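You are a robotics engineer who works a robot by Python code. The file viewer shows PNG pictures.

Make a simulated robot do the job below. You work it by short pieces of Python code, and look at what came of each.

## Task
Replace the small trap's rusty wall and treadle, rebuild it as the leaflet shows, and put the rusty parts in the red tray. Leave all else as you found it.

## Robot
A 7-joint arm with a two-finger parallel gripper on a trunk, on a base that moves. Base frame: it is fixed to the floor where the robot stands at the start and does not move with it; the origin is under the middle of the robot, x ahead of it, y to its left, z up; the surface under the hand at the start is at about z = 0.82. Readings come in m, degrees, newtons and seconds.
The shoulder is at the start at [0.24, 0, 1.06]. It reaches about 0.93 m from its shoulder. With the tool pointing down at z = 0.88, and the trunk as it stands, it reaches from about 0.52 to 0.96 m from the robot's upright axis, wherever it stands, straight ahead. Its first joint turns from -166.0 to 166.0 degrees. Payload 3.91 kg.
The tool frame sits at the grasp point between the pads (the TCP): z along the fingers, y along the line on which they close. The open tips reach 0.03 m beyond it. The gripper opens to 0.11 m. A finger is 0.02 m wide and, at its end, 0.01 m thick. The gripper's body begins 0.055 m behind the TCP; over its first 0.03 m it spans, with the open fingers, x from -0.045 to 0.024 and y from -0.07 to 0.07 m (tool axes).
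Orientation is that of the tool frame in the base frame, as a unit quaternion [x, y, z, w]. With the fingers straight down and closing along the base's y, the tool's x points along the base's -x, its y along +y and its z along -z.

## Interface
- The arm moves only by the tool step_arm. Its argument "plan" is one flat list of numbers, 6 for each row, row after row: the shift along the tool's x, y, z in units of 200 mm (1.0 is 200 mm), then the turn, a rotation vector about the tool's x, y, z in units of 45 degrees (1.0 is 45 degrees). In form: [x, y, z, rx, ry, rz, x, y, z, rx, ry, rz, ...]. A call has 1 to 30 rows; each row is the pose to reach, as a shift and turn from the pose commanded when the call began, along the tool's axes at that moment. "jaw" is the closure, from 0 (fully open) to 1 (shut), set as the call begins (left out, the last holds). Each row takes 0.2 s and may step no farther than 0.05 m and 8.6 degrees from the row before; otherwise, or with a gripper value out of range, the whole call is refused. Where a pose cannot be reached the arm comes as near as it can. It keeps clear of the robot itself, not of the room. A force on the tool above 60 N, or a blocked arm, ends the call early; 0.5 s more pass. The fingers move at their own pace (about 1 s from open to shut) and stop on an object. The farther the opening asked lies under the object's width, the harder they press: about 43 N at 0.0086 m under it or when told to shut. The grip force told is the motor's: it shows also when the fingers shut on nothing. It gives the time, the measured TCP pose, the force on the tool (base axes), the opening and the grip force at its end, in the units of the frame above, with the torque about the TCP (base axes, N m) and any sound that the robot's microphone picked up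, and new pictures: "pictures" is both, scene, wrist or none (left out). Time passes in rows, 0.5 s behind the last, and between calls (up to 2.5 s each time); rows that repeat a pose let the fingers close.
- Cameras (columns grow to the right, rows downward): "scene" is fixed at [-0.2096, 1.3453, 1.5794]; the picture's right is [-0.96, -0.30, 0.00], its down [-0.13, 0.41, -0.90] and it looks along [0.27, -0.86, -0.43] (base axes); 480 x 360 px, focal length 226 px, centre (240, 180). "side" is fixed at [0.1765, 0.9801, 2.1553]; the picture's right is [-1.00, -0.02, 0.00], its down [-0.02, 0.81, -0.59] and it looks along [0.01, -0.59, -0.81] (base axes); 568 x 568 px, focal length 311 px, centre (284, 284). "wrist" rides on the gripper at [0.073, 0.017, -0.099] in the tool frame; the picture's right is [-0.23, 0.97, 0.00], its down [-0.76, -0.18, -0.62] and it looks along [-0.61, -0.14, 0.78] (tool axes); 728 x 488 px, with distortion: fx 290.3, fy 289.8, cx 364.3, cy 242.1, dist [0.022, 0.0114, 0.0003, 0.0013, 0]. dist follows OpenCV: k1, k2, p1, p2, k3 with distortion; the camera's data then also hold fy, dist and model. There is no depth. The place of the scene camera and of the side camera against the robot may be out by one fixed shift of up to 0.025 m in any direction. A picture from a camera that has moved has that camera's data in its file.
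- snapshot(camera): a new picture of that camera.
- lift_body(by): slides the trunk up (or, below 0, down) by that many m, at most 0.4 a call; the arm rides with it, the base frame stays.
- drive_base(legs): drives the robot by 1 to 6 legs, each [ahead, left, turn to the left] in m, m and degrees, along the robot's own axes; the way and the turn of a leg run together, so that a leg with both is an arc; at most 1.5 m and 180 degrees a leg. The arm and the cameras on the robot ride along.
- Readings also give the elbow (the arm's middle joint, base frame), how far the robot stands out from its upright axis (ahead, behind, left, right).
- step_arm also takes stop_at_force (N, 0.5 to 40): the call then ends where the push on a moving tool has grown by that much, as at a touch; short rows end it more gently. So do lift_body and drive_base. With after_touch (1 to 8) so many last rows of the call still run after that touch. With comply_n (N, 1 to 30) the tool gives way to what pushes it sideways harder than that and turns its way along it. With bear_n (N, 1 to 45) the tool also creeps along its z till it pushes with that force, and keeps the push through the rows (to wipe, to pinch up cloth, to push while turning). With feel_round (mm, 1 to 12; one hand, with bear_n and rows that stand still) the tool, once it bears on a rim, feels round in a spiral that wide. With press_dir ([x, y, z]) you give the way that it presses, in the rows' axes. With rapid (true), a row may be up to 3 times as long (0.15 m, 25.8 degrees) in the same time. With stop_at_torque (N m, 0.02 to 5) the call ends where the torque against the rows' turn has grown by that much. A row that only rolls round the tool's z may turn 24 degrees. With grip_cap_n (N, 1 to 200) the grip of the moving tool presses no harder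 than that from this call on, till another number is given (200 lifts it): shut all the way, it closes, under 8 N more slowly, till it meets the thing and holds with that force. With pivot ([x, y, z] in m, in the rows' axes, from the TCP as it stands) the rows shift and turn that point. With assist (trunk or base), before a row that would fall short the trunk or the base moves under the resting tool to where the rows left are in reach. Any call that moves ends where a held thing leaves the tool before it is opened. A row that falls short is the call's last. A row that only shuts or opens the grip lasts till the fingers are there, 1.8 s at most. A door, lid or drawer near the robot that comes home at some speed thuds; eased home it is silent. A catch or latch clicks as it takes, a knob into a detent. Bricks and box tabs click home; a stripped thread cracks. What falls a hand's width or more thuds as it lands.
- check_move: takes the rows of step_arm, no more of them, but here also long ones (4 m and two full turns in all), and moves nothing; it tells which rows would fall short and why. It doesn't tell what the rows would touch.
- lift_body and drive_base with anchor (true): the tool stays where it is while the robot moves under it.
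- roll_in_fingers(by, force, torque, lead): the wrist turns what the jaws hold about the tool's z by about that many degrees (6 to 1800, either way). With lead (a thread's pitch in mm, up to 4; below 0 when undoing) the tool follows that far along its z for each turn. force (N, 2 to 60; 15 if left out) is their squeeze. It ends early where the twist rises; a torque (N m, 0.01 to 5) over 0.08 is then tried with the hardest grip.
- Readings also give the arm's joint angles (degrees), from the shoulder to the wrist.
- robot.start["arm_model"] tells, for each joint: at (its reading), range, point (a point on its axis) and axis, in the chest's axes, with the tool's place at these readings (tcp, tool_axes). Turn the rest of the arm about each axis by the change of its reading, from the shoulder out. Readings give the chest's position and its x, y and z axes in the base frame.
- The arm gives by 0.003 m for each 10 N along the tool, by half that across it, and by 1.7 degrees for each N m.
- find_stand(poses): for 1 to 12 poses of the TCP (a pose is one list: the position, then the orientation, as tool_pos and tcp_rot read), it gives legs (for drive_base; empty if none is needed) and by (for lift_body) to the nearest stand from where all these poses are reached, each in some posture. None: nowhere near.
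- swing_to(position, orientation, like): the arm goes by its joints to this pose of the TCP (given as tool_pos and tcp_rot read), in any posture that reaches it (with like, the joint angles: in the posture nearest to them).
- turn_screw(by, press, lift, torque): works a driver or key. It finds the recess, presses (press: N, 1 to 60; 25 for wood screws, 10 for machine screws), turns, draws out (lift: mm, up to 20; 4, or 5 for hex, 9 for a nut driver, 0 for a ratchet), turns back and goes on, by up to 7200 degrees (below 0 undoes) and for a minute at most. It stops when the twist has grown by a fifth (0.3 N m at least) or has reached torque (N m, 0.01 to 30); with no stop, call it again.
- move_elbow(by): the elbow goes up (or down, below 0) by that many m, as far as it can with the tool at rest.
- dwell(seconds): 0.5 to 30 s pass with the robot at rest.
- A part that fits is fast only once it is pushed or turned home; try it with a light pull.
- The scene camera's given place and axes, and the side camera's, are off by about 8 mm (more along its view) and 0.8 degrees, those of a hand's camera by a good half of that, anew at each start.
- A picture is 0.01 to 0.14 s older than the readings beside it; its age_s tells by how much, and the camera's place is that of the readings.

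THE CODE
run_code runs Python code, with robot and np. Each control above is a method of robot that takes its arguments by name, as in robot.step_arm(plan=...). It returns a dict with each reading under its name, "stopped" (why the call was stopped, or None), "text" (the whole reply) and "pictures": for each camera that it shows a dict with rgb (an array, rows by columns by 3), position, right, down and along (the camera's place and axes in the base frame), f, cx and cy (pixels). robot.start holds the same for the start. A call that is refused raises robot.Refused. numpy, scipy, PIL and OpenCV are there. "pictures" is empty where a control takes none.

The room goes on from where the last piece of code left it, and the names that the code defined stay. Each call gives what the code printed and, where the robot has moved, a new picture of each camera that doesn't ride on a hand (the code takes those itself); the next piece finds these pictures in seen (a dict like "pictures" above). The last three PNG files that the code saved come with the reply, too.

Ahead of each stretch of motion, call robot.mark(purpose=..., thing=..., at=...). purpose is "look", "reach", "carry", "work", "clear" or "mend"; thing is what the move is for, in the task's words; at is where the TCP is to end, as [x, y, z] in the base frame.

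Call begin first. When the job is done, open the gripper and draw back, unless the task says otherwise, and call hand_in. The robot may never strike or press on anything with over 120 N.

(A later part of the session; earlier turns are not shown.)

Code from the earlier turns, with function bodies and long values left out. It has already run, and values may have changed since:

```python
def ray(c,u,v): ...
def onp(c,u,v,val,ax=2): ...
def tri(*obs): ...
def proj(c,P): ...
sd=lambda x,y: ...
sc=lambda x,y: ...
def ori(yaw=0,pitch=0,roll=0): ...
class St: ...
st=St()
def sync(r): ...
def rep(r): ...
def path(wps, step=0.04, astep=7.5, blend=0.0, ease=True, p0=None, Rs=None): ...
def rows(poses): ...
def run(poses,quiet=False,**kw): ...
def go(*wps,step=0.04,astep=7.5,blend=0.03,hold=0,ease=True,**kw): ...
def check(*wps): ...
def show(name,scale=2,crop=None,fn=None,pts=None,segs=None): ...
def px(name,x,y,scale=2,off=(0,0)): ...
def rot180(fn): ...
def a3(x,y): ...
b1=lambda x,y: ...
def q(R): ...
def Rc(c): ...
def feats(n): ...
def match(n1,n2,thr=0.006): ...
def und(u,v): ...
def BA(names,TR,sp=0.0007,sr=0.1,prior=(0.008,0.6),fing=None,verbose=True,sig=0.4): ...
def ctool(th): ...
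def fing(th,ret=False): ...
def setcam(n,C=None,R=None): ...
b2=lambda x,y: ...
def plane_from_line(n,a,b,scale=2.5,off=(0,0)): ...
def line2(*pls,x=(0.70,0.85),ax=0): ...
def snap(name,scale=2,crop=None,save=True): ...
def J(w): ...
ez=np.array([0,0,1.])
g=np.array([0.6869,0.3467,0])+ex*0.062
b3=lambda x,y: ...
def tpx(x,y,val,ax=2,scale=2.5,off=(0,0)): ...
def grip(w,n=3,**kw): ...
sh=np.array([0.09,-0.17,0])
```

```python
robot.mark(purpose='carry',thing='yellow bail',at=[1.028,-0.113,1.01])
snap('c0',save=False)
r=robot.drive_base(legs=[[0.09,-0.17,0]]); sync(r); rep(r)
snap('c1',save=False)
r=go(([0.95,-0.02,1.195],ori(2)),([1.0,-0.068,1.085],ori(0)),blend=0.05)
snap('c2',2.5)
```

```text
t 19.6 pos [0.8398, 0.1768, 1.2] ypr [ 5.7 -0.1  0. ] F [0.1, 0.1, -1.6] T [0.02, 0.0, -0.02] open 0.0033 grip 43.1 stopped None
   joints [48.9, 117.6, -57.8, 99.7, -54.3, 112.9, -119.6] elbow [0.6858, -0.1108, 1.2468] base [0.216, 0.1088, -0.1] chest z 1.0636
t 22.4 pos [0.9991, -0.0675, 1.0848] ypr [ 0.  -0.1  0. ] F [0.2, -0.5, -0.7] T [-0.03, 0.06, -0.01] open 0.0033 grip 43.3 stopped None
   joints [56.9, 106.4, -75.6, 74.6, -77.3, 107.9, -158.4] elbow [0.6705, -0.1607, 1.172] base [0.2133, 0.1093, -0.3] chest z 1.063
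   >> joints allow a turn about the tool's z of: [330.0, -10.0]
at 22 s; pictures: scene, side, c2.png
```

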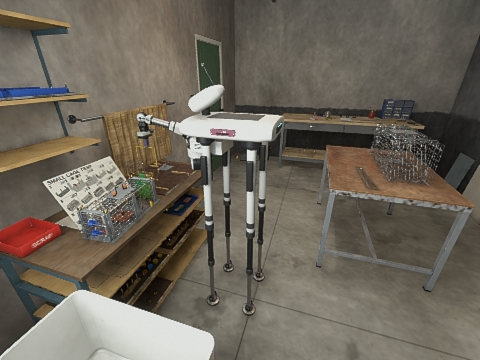

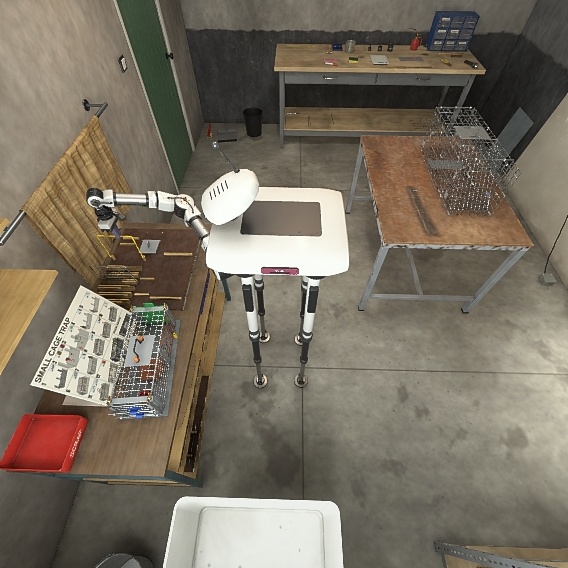

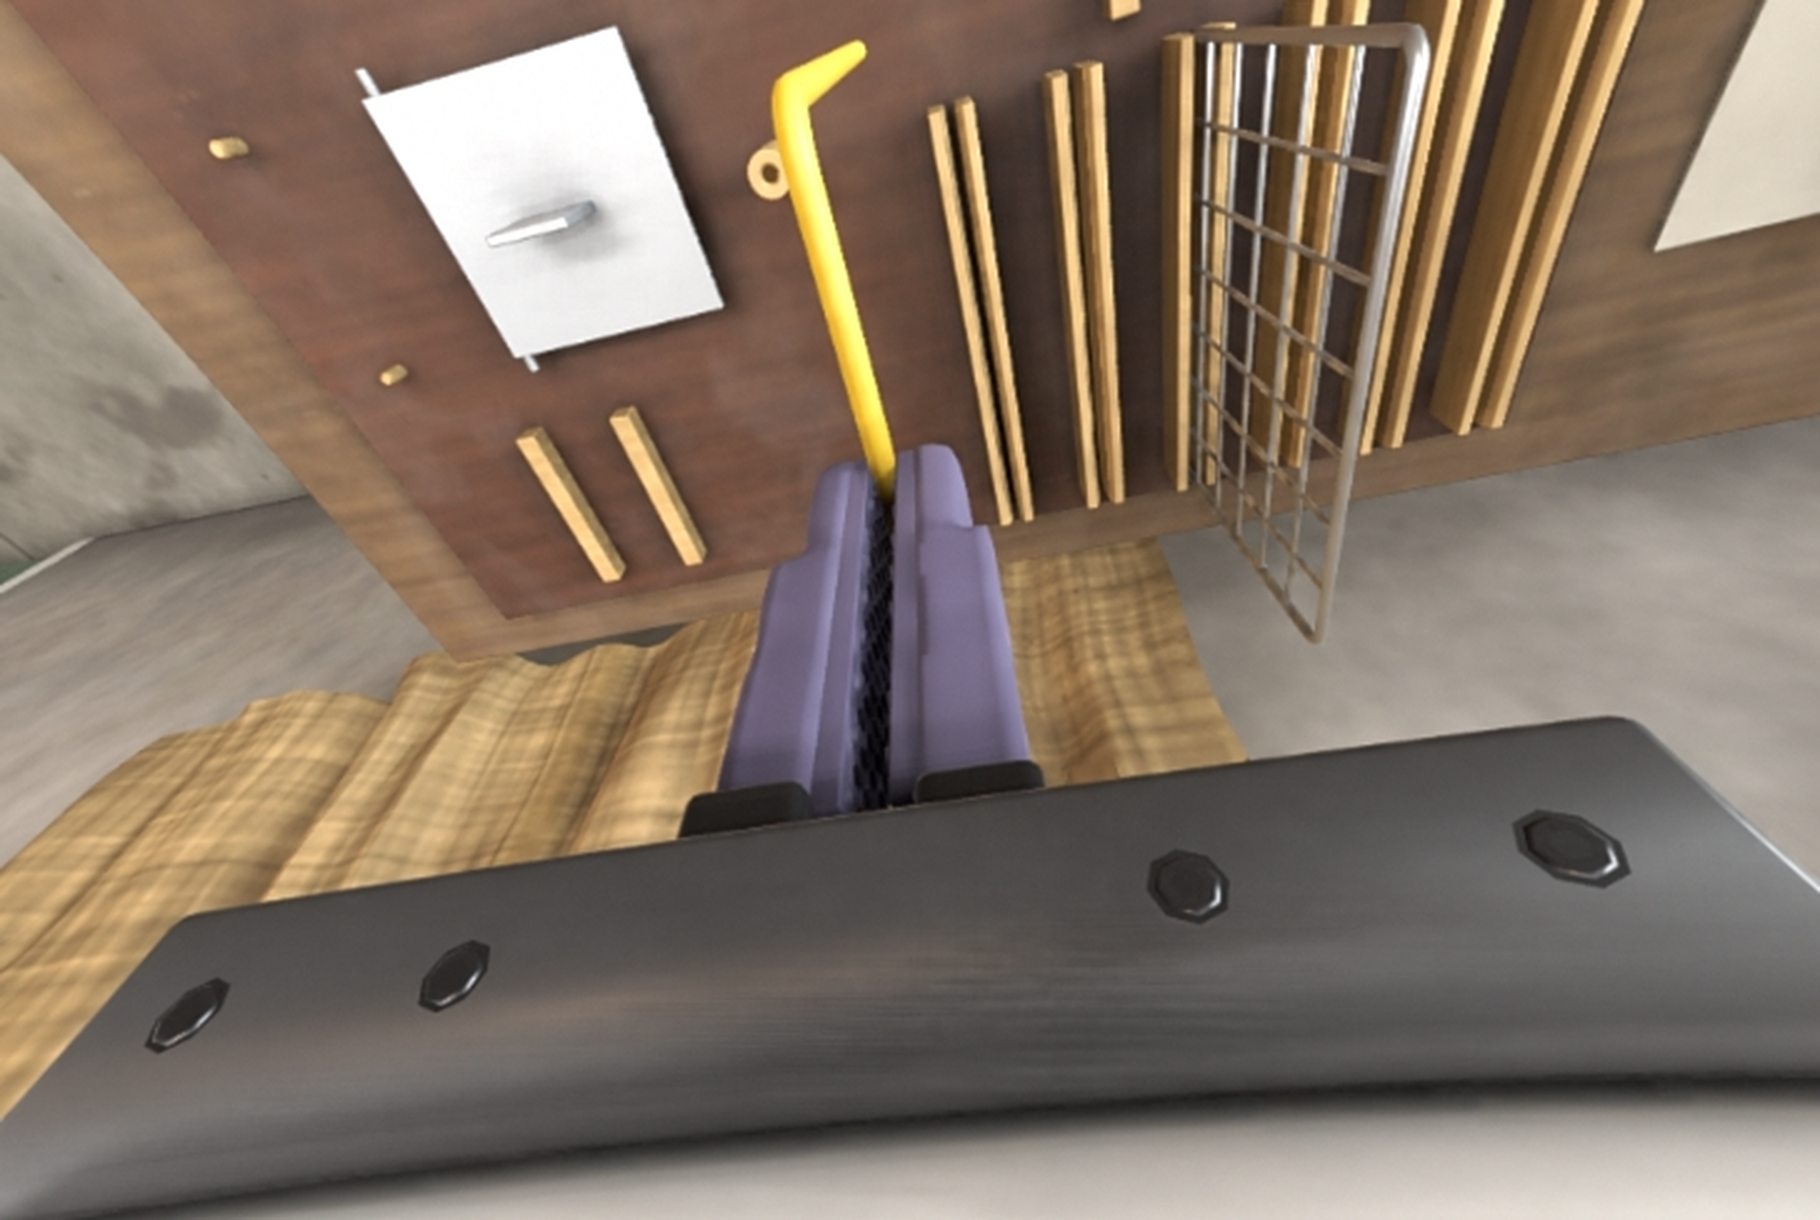

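```python
c2=lambda x,y:px('c2',x,y,2.5)
print('tube1',tri(px('a1',206,282,8,(255,140)),px('a2',28,294),b2(216,722),c2(770,173)))
for z in (0.855,0.858):
    t1=onp(*px('a1',206,282,8,(255,140)),z); t2=onp(*px('a1',515,733,8,(255,140)),z); print(t1,t2,t2-t1,np.degrees(np.arctan2(*(t2-t1)[[1,0]])))
    print(' c2 tube1',onp(*c2(770,173),z))
    for a,b in [((935,110),(1007,521)),((963,101),(1027,517)),((1056,76),(1093,503)),((1176,39),(1183,487)),((528,438),(609,579))]:
        A=onp(*c2(*a),z);B=onp(*c2(*b),z); print(' strip',A,B,np.degrees(np.arctan2(*(B-A)[[1,0]])))
    for a,b in [((513,187),(720,620))]:
        A=onp(*px('a1',*a,8,(255,140)),z);B=onp(*px('a1',*b,8,(255,140)),z); print(' strip a1',A,B,np.degrees(np.arctan2(*(B-A)[[1,0]])))
show('c2',10,(290,0,370,90),'f1.png'); show('c1',2.5); show('c0',2)
```

```text
tube1 (array([ 0.9652, -0.1111,  0.8562]), [0.0015, 0.0008, 0.0003, 0.0009])
[ 0.9673 -0.1134  0.855 ] [ 1.1411 -0.1117  0.855 ] [0.1738 0.0017 0.    ] 0.5519733426443069
 c2 tube1 [ 0.9647 -0.1107  0.855 ]
 strip [ 0.9594 -0.0457  0.855 ] [ 1.1383 -0.0439  0.855 ] 0.5554953785061746
 strip [ 0.959  -0.0353  0.855 ] [ 1.1382 -0.0336  0.855 ] 0.5531270145945515
 strip [ 0.9595 -0.0021  0.855 ] [ 1.1374 -0.      0.855 ] 0.655770155811204
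 strip [0.959  0.0388 0.855 ] [1.1382 0.0441 0.855 ] 1.683491600204766
 strip [ 1.0425 -0.2587  0.855 ] [ 1.1268 -0.2608  0.855 ] -1.4696192060735884
 strip a1 [ 0.9603 -0.0485  0.855 ] [ 1.1091 -0.0483  0.855 ] 0.10028240695033704
[ 0.9645 -0.1119  0.858 ] [ 1.1366 -0.1102  0.858 ] [0.1722 0.0017 0.    ] 0.55197334264431
 c2 tube1 [ 0.9644 -0.1101  0.858 ]
 strip [ 0.9591 -0.0457  0.858 ] [ 1.1363 -0.044   0.858 ] 0.555495378506176
 strip [ 0.9588 -0.0354  0.858 ] [ 1.1362 -0.0337  0.858 ] 0.5531270145945516
 strip [ 0.9592 -0.0025  0.858 ] [ 1.1355 -0.0005  0.858 ] 0.6557701558112039
 strip [0.9587 0.038  0.858 ] [1.1363 0.0432 0.858 ] 1.6834916002047677
 strip [ 1.0415 -0.2567  0.858 ] [ 1.125  -0.2589  0.858 ] -1.4696192060735913
 strip a1 [ 0.9575 -0.0476  0.858 ] [ 1.1049 -0.0473  0.858 ] 0.10028240695033598
at 22 s; pictures: f1.png, c1.png, c0.png
```

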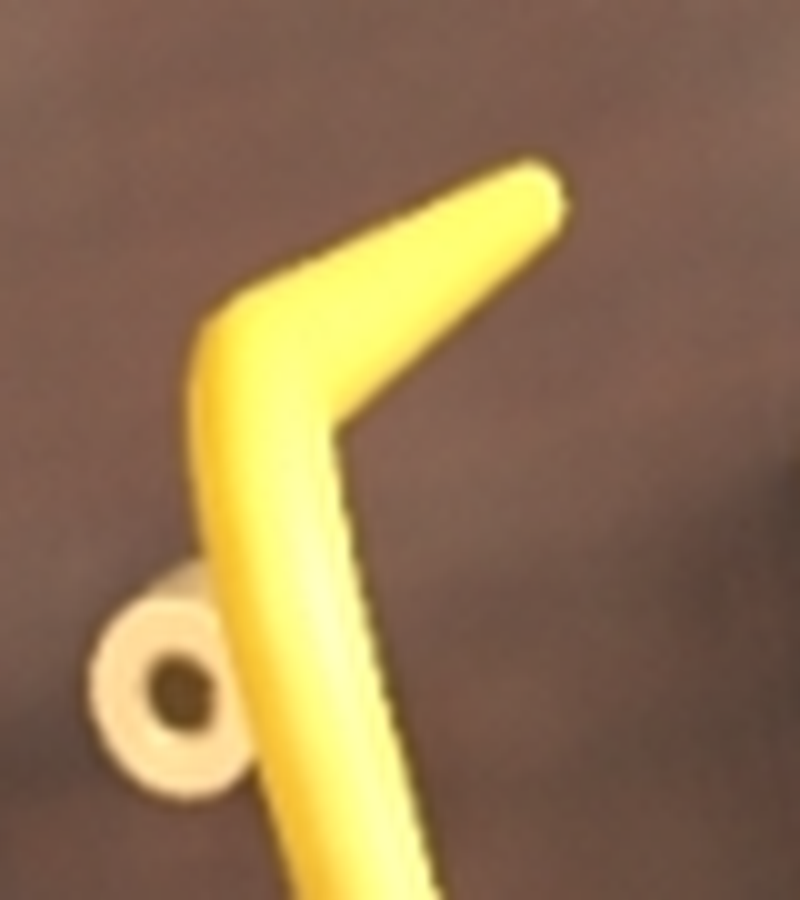

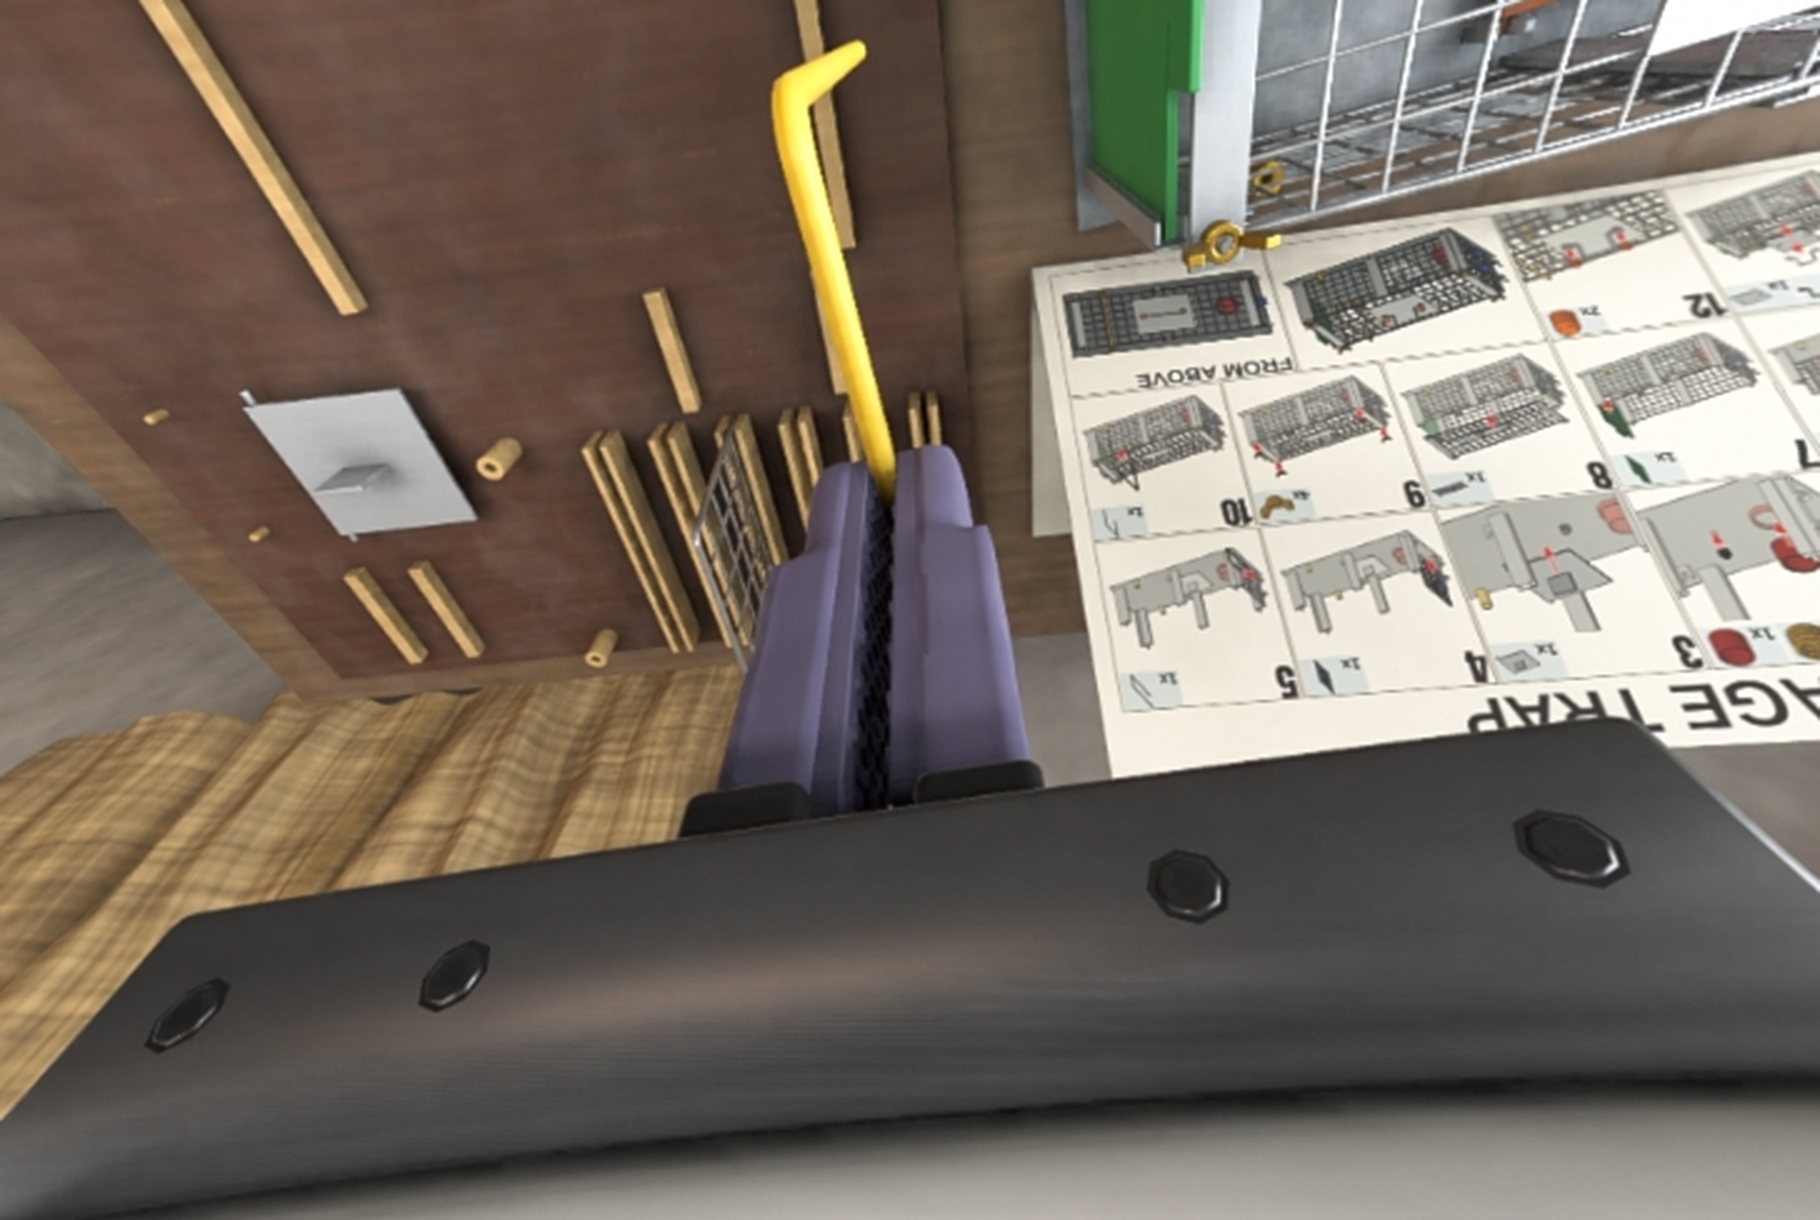

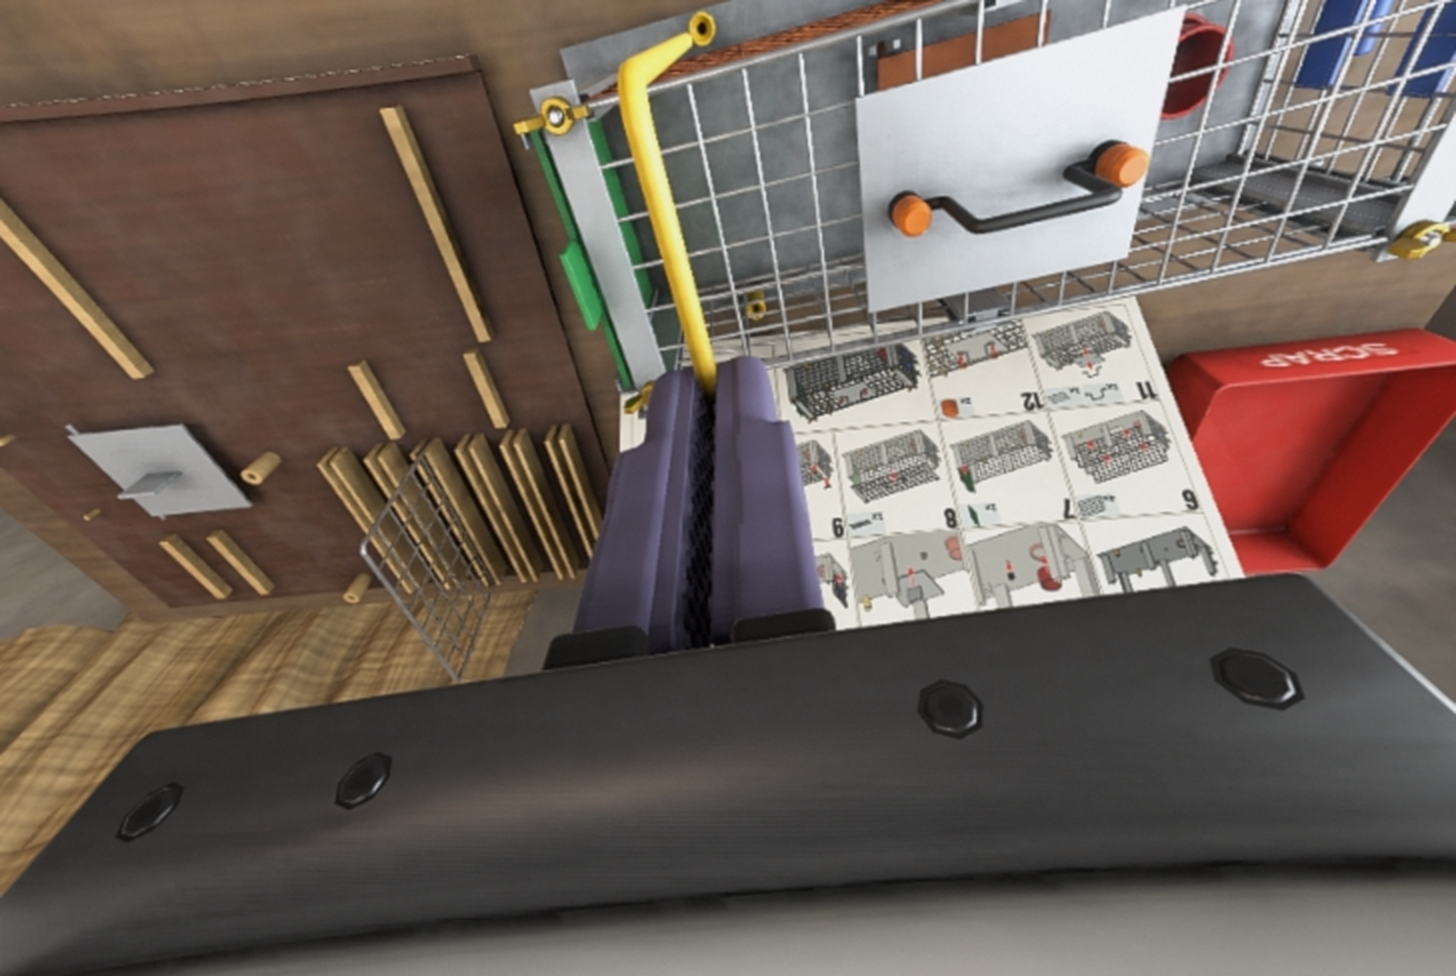

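```python
c1=lambda x,y:px('c1',x,y,2.5)
print(tri(c1(497,465),c2(770,173),px('c0',252,476)), tri(c1(597,658),px('a1',515,733,8,(255,140)),px('c0',352,597)))
print('c1 yaw', onp(*c1(597,658),.856)-onp(*c1(497,465),.856))
tip=tpx(528,198,0.178,2,10,(290,0)); print('tip',tip, 'bar',tpx(795,140,0.027),tpx(875,440,0.027))
T1=np.array([0.9647,-0.1107,0.856]); Rb=ori(0.55)
tg=T1+ez*0.008-Rb.apply(tip); print(tg)
r=go((tg+ez*0.012,Rb),(tg,Rb),step=0.02,blend=0.01)
snap('c3',save=False); show('c3',10,(290,0,370,90),'f1.png'); show('c3',2)
```

```text
(array([ 0.965 , -0.1097,  0.8552]), [0.0027, 0.001, 0.0018]) (array([ 1.1394, -0.1104,  0.8545]), [0.0013, 0.0017, 0.0016])
c1 yaw [ 0.173  -0.0017 -0.    ]
tip [0.0625 0.0014 0.178 ] bar [ 0.0573 -0.0005  0.027 ] [ 0.0124 -0.0008  0.027 ]
[ 1.0272 -0.1115  1.042 ]
t 24.2 pos [1.0276, -0.1108, 1.0419] ypr [ 0.5  0.1 -0.2] F [-0.1, -0.4, 0.1] T [0.02, 0.01, -0.01] open 0.0033 grip 43.2 stopped None
   joints [55.4, 103.1, -79.3, 67.1, -81.9, 104.6, -166.6] elbow [0.6831, -0.1587, 1.1493] base [0.2134, 0.1093, -0.3] chest z 1.063
   >> joints allow a turn about the tool's z of: [340.0, 0.0]
at 24 s; pictures: scene, side, f1.png, c3.png
```

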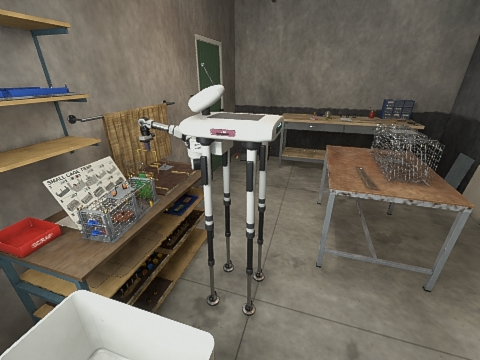

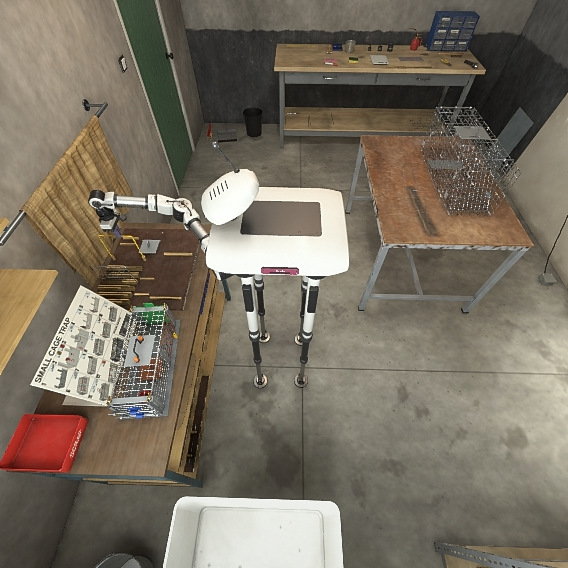

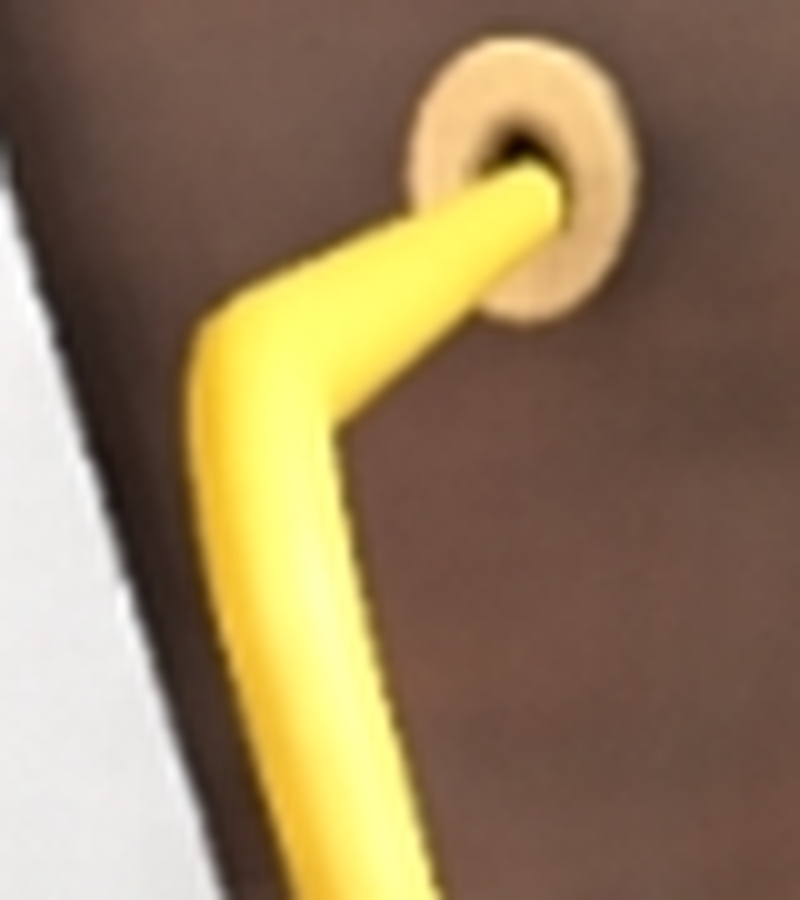

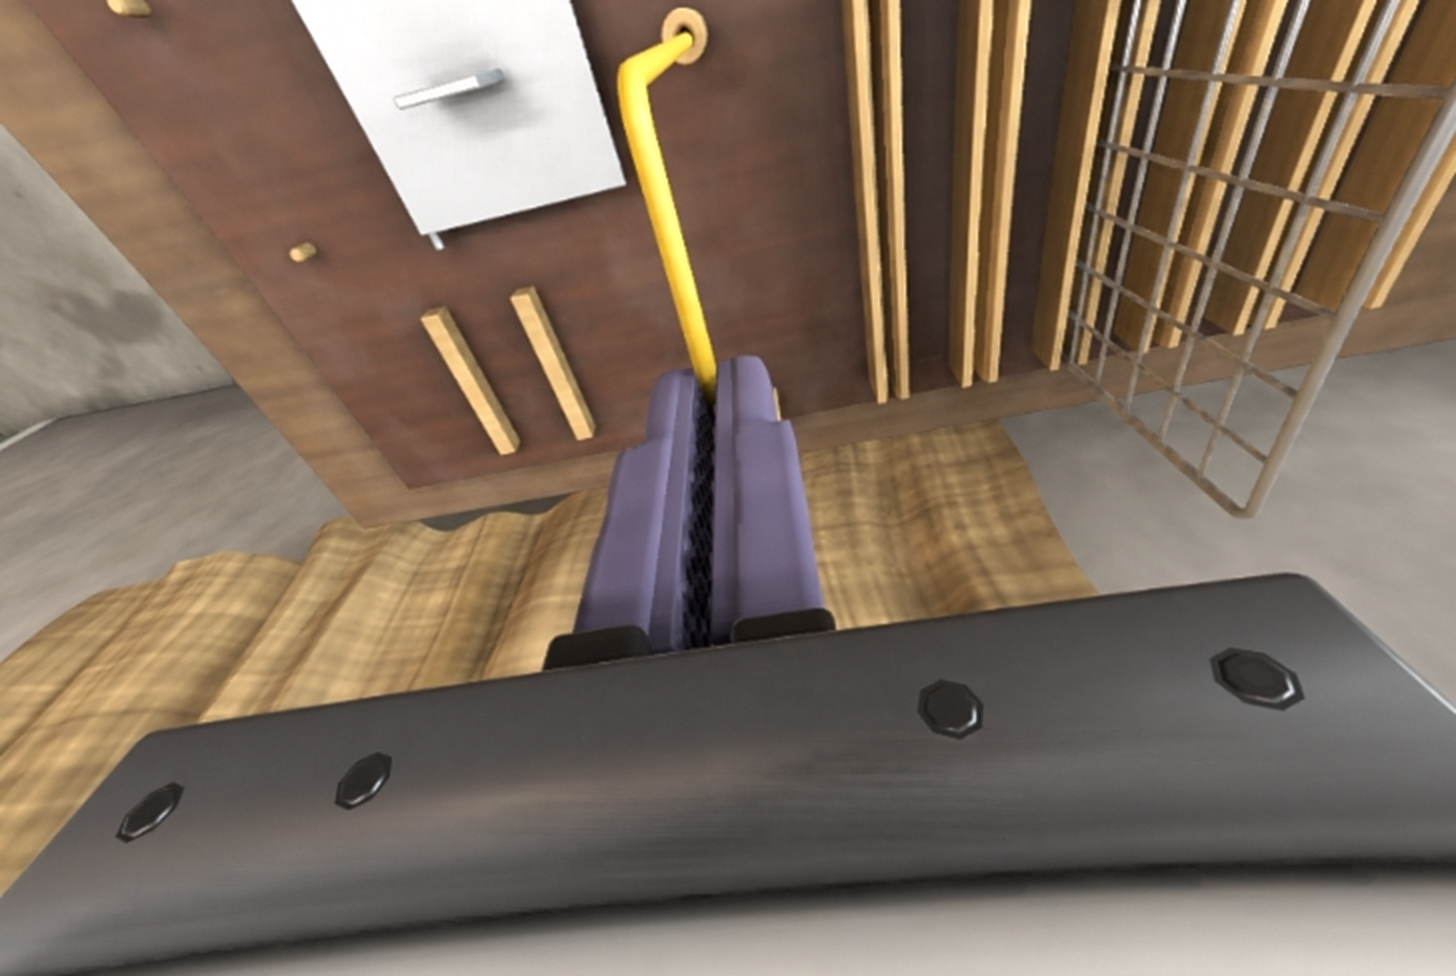

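```python
h=tpx(522,181,0.186,2,10,(290,0)); print(h,h-tip)
for a,b in [((855,10),(881,399)),((891,10),(902,395)),((985,10),(965,383))]:
    A=tpx(*a,0.186,2,2);B=tpx(*b,0.186,2,2); print(A,B,np.degrees(np.arctan2(B[1]-A[1],A[0]-B[0])))
show('c3',12,(350,170,420,230),'f1.png',pts=[T1+np.array([0.172,0.0017,z]) for z in (0,-0.026)])
print(tpx(777,392,0.212,2,2))
```

```text
[0.0635 0.0007 0.186 ] [ 0.0009 -0.0006  0.008 ]
[0.0566 0.0634 0.186 ] [-0.1097  0.0643  0.186 ] 0.31036710433653536
[0.0536 0.0761 0.186 ] [-0.1097  0.0755  0.186 ] -0.21835175178966543
[0.0456 0.1092 0.186 ] [-0.1098  0.1083  0.186 ] -0.30272752495923866
[-0.1077  0.0091  0.212 ]
at 24 s; pictures: f1.png
```

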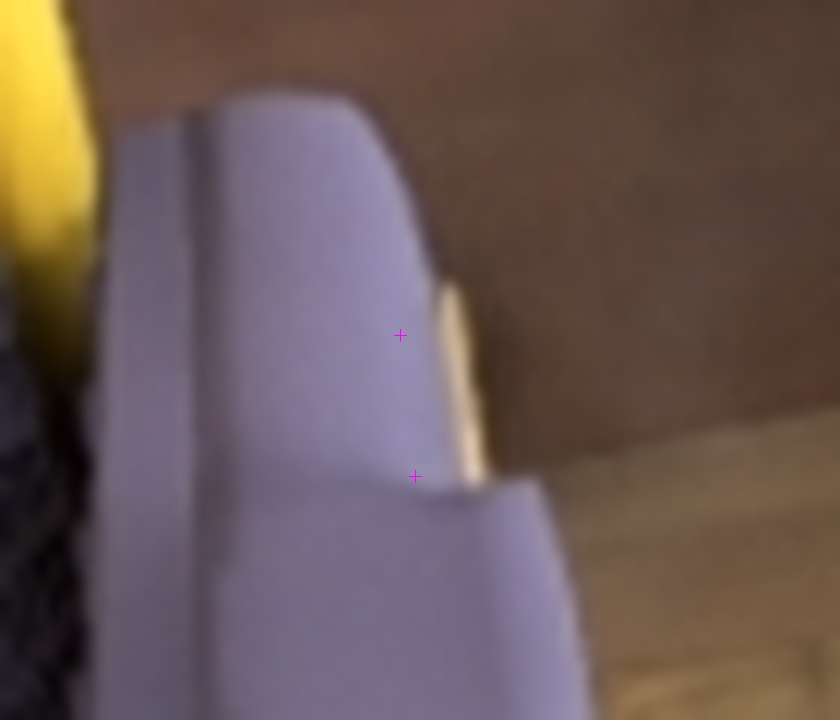

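```python
p=st.p+st.R.apply([0.0009,-0.0007,0])
r=go((p-ez*0.002,None),(p-ez*0.036,None),step=0.003,ease=False,blend=0,stop_at_force=3)
snap('c4',save=False); show('c4',10,(290,0,370,90),'f1.png')
```

```text
END OFF by 0.0067
t 27.3 pos [1.0257, -0.1117, 1.0126] ypr [ 0.5  0.1 -0.2] F [1.1, -0.2, 0.1] T [0.01, 0.0, 0.0] open 0.0033 grip 43.2 stopped stopped in row 13: the force on the tool changed by as much as was asked; the commanded pose now lies on the row's line, as far along as the tool got
   joints [56.7, 100.7, -80.5, 70.3, -83.1, 102.3, -165.5] elbow [0.6767, -0.1669, 1.1332] base [0.2134, 0.1093, -0.3] chest z 1.063
   >> joints allow a turn about the tool's z of: [340.0, 0.0]
   >> stopped in row 13: the force on the tool changed by as much as was asked; the commanded pose now lies on the row's line, as far along as the tool got
at 27 s; pictures: scene, side, f1.png
```

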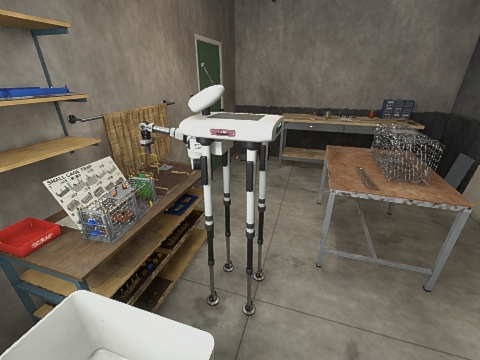

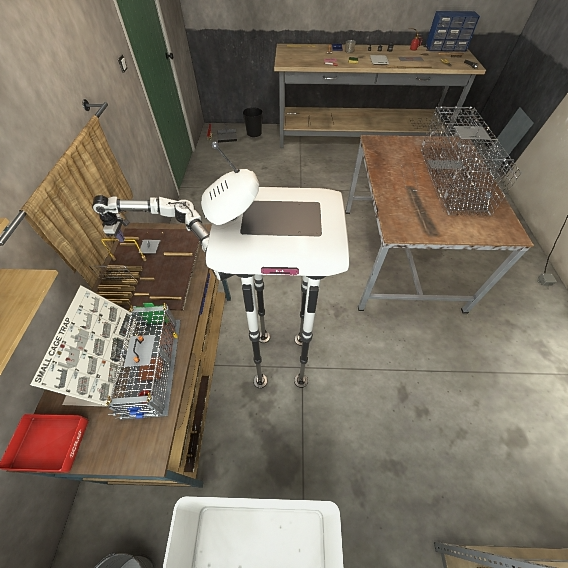

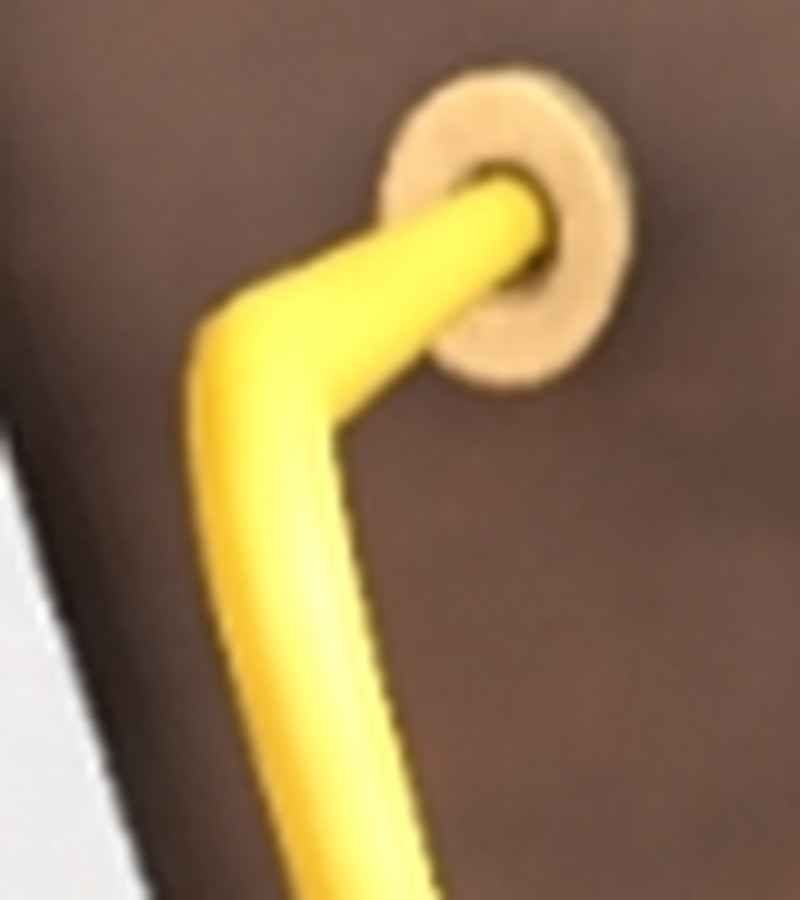

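```python
BAIL_PARK=(st.p.copy(),st.R); print(BAIL_PARK[0])
robot.mark(purpose='clear',thing='yellow bail',at=[1.026,-0.112,1.06])
grip(0.024,n=1,quiet=True)
go((st.p+ez*0.05,None),step=0.025)
snap('c5',2)
c0=lambda x,y:px('c0',x,y)
b4=lambda x,y:px('b4',x,y,2.5); b6=lambda x,y:px('b6',x,y,2.5)
print('cleat far',tri(px('a1',430,238),c1(352,308),c0(142,374)),onp(*px('a0',443,374),0.836))
print('cleat near',tri(c0(391,110),b3(250,203)),tri(c0(484,338),b3(486,584),px('a1',897,118)))
print('board corners',onp(*px('a0',75,413),0.83),onp(*c2(505,615),0.83))
print('nut3',tri(b1(1688,540),c0(1430,239)))
print('nut2',tri(b2(802,672),c1(1222,243),px('a1',1424,172)))
show('b4',12,(80,85,210,170),'f1.png'); show('b1',12,(635,190,728,245),'f2.png')
```

```text
[ 1.0257 -0.1117  1.0126]
t 29.4 pos [1.0267, -0.1122, 1.0612] ypr [ 0.5  0.2 -0.2] F [0.0, 0.1, 0.1] T [0.02, 0.02, 0.0] open 0.0244 grip 0.0 stopped None
   joints [55.0, 104.7, -78.5, 65.6, -81.1, 106.0, -167.4] elbow [0.6833, -0.1547, 1.1627] base [0.2134, 0.1093, -0.3] chest z 1.063
   >> joints allow a turn about the tool's z of: [340.0, 0.0]
cleat far (array([ 0.8685, -0.1582,  0.8321]), [0.0014, 0.0008, 0.0012]) [ 0.7083 -0.1569  0.836 ]
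cleat near (array([0.7056, 0.145 , 0.8458]), [0.0005, 0.0005]) (array([0.8628, 0.1415, 0.8412]), [0.0017, 0.0009, 0.0009])
board corners [ 0.6908 -0.3624  0.83  ] [ 1.153 -0.351  0.83 ]
nut3 (array([0.8059, 0.6791, 0.9957]), [0.0003, 0.0003])
nut2 (array([0.8509, 0.2986, 0.9873]), [0.0001, 0.0008, 0.0007])
at 29 s; pictures: scene, side, c5.png, f1.png, f2.png
```

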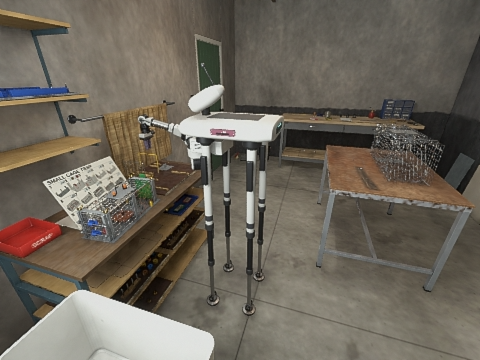

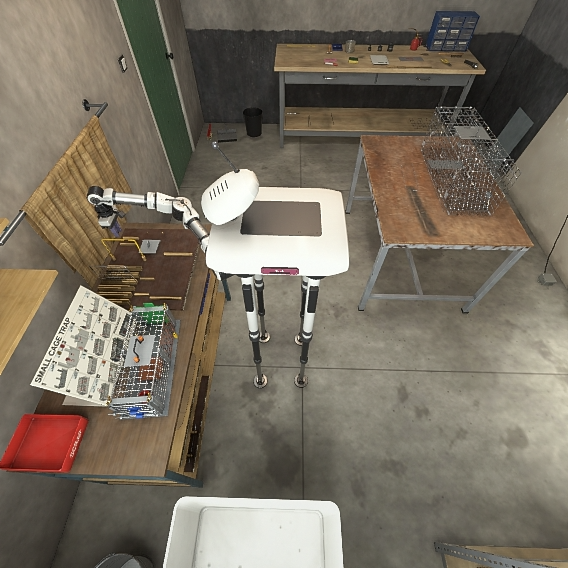

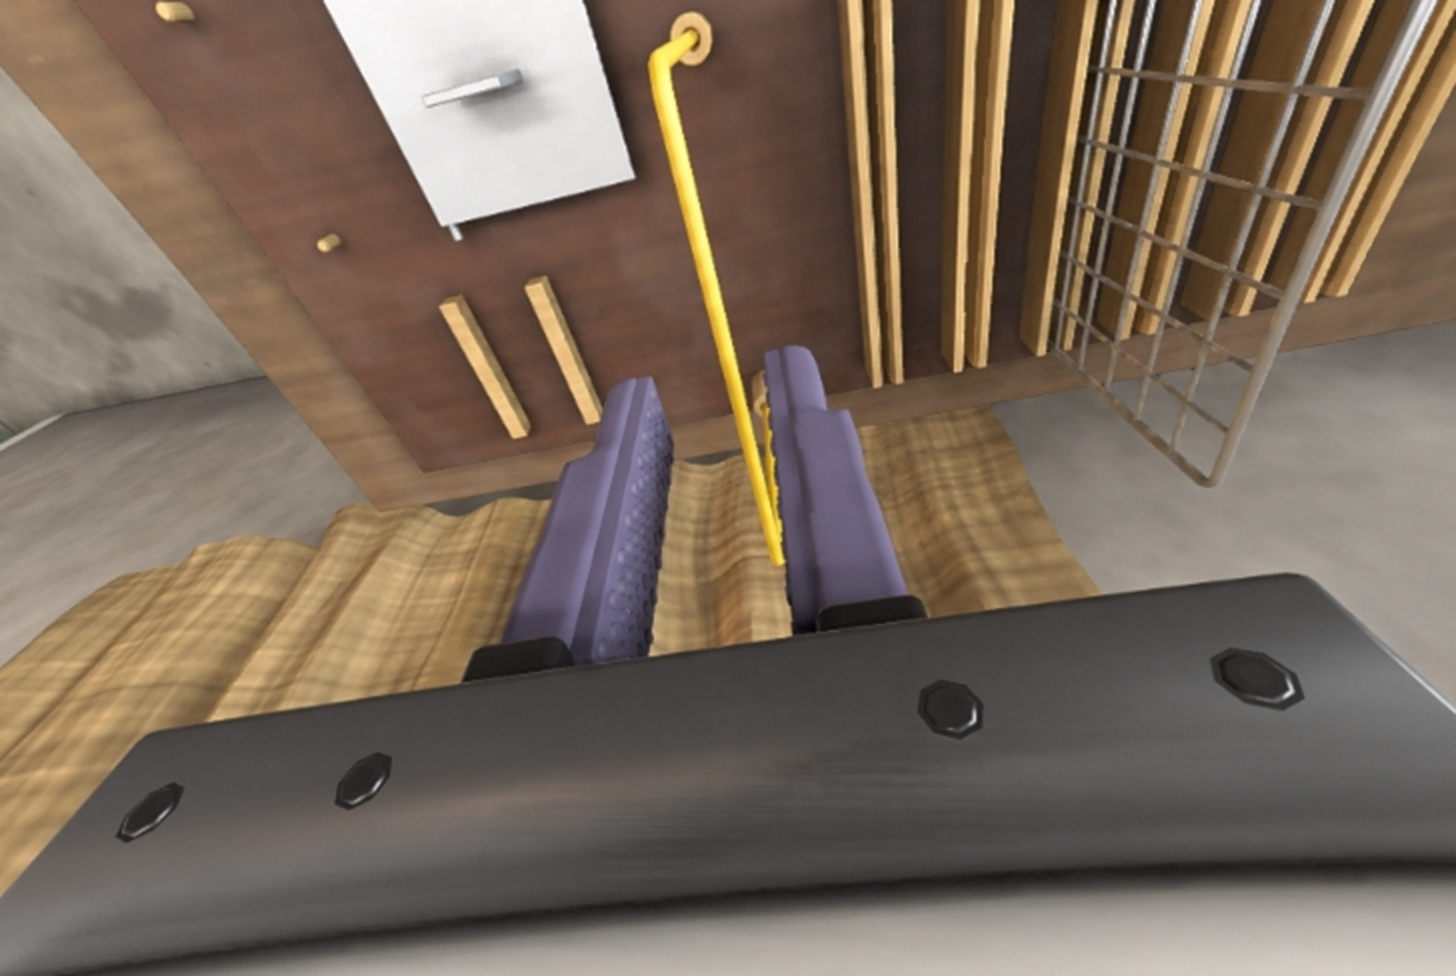

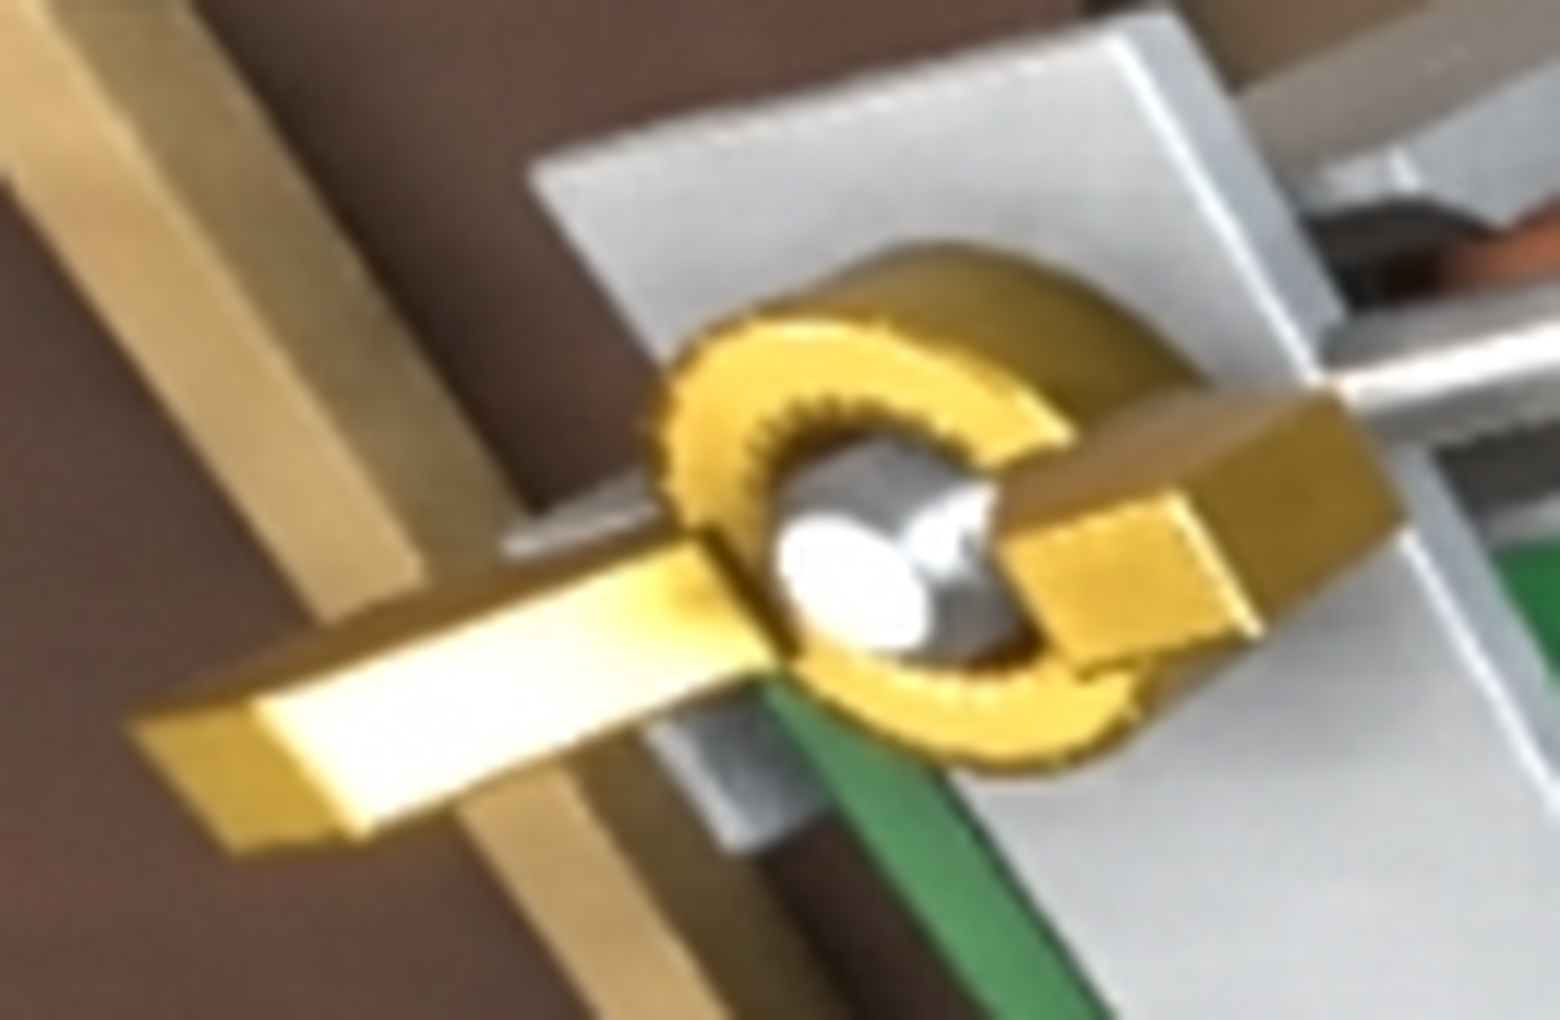

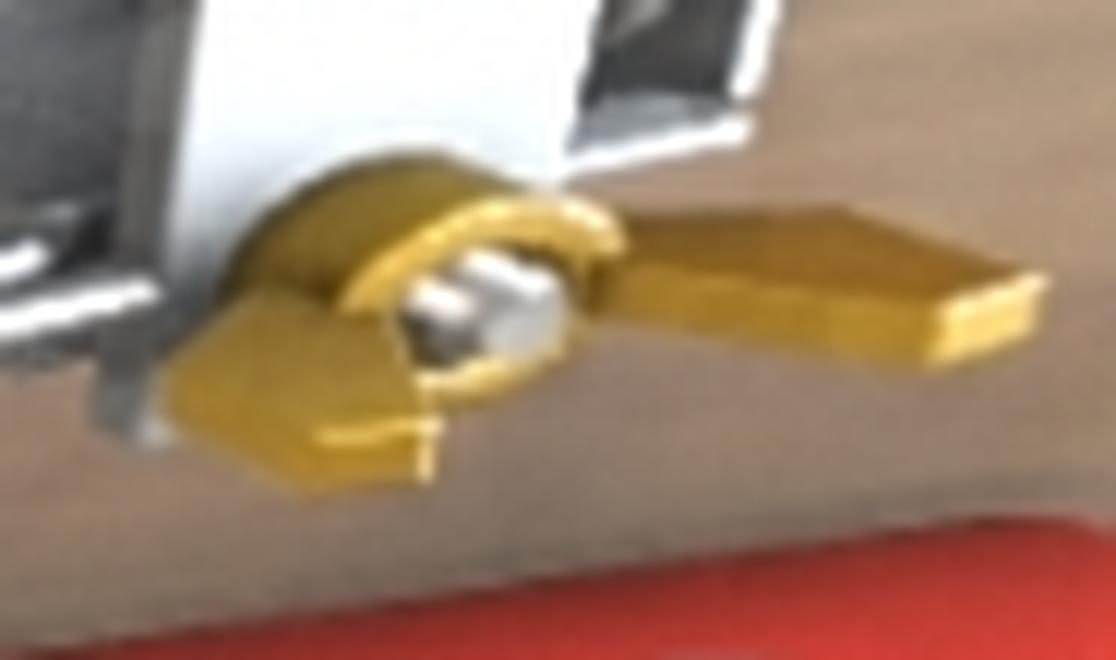

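```python
z4=lambda x,y:px('b4',x,y,12,(80,85)); z2=lambda x,y:px('b2',x,y,10,(195,55))
for n,a,b in [('L tip a',(128,724),(120,493)),('L tip b',(232,855),(160,562)),('L in a',(255,705),(200,478)),('R tip a',(1175,495),(655,355)),('R tip b',(1260,632),(682,422)),('stud',(852,582),(448,425)),('strip',(530,172),(265,222)),('strip2',(1110,35),(572,135))]:
    print(n,tri(z4(*a),z2(*b)))
print('R low',onp(*z4(1335,385),0.2998+0.001,1), 'hub top',onp(*z4(905,545),0.2838,1))
N={1:np.array([0.7080,0.2838,0]),2:np.array([0.8509,0.2987,0])}
robot.mark(purpose='reach',thing='wing nut',at=[0.851,0.299,1.02])
go(([0.93,0.10,1.075],ori(-87)),(N[2]+ez*1.055,ori(-174)),jaw=J(0.05),astep=8,blend=0.05)
snap('d1',2.5)
```

```text
L tip a (array([0.7064, 0.2691, 1.001 ]), [0.0, 0.0])
L tip b (array([0.7098, 0.27  , 1.0018]), [0.0, 0.0])
L in a (array([0.7057, 0.2748, 1.0032]), [0.0001, 0.0001])
R tip a (array([0.7031, 0.3007, 1.0021]), [0.0001, 0.0001])
R tip b (array([0.7065, 0.301 , 1.002 ]), [0.0001, 0.0001])
stud (array([0.7063, 0.2854, 0.9942]), [0.0001, 0.0001])
strip (array([0.697 , 0.2748, 0.9832]), [0.0, 0.0])
strip2 (array([0.6949, 0.2942, 0.9843]), [0.0, 0.0])
R low [0.7028 0.3008 0.9929] hub top [0.7066 0.2838 0.9892]
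t 34.6 pos [0.8491, 0.2979, 1.0572] ypr [-173.7   -0.     0. ] F [-0.1, -0.8, 0.1] T [-0.02, 0.0, 0.02] open 0.0502 grip 0.0 stopped None
   joints [33.8, 113.7, -76.0, 108.0, -63.2, 94.9, 71.9] elbow [0.7465, -0.0454, 1.2136] base [0.2134, 0.1093, -0.3] chest z 1.063
   >> joints allow a turn about the tool's z of: [100.0, -250.0]
at 35 s; pictures: scene, side, d1.png
```

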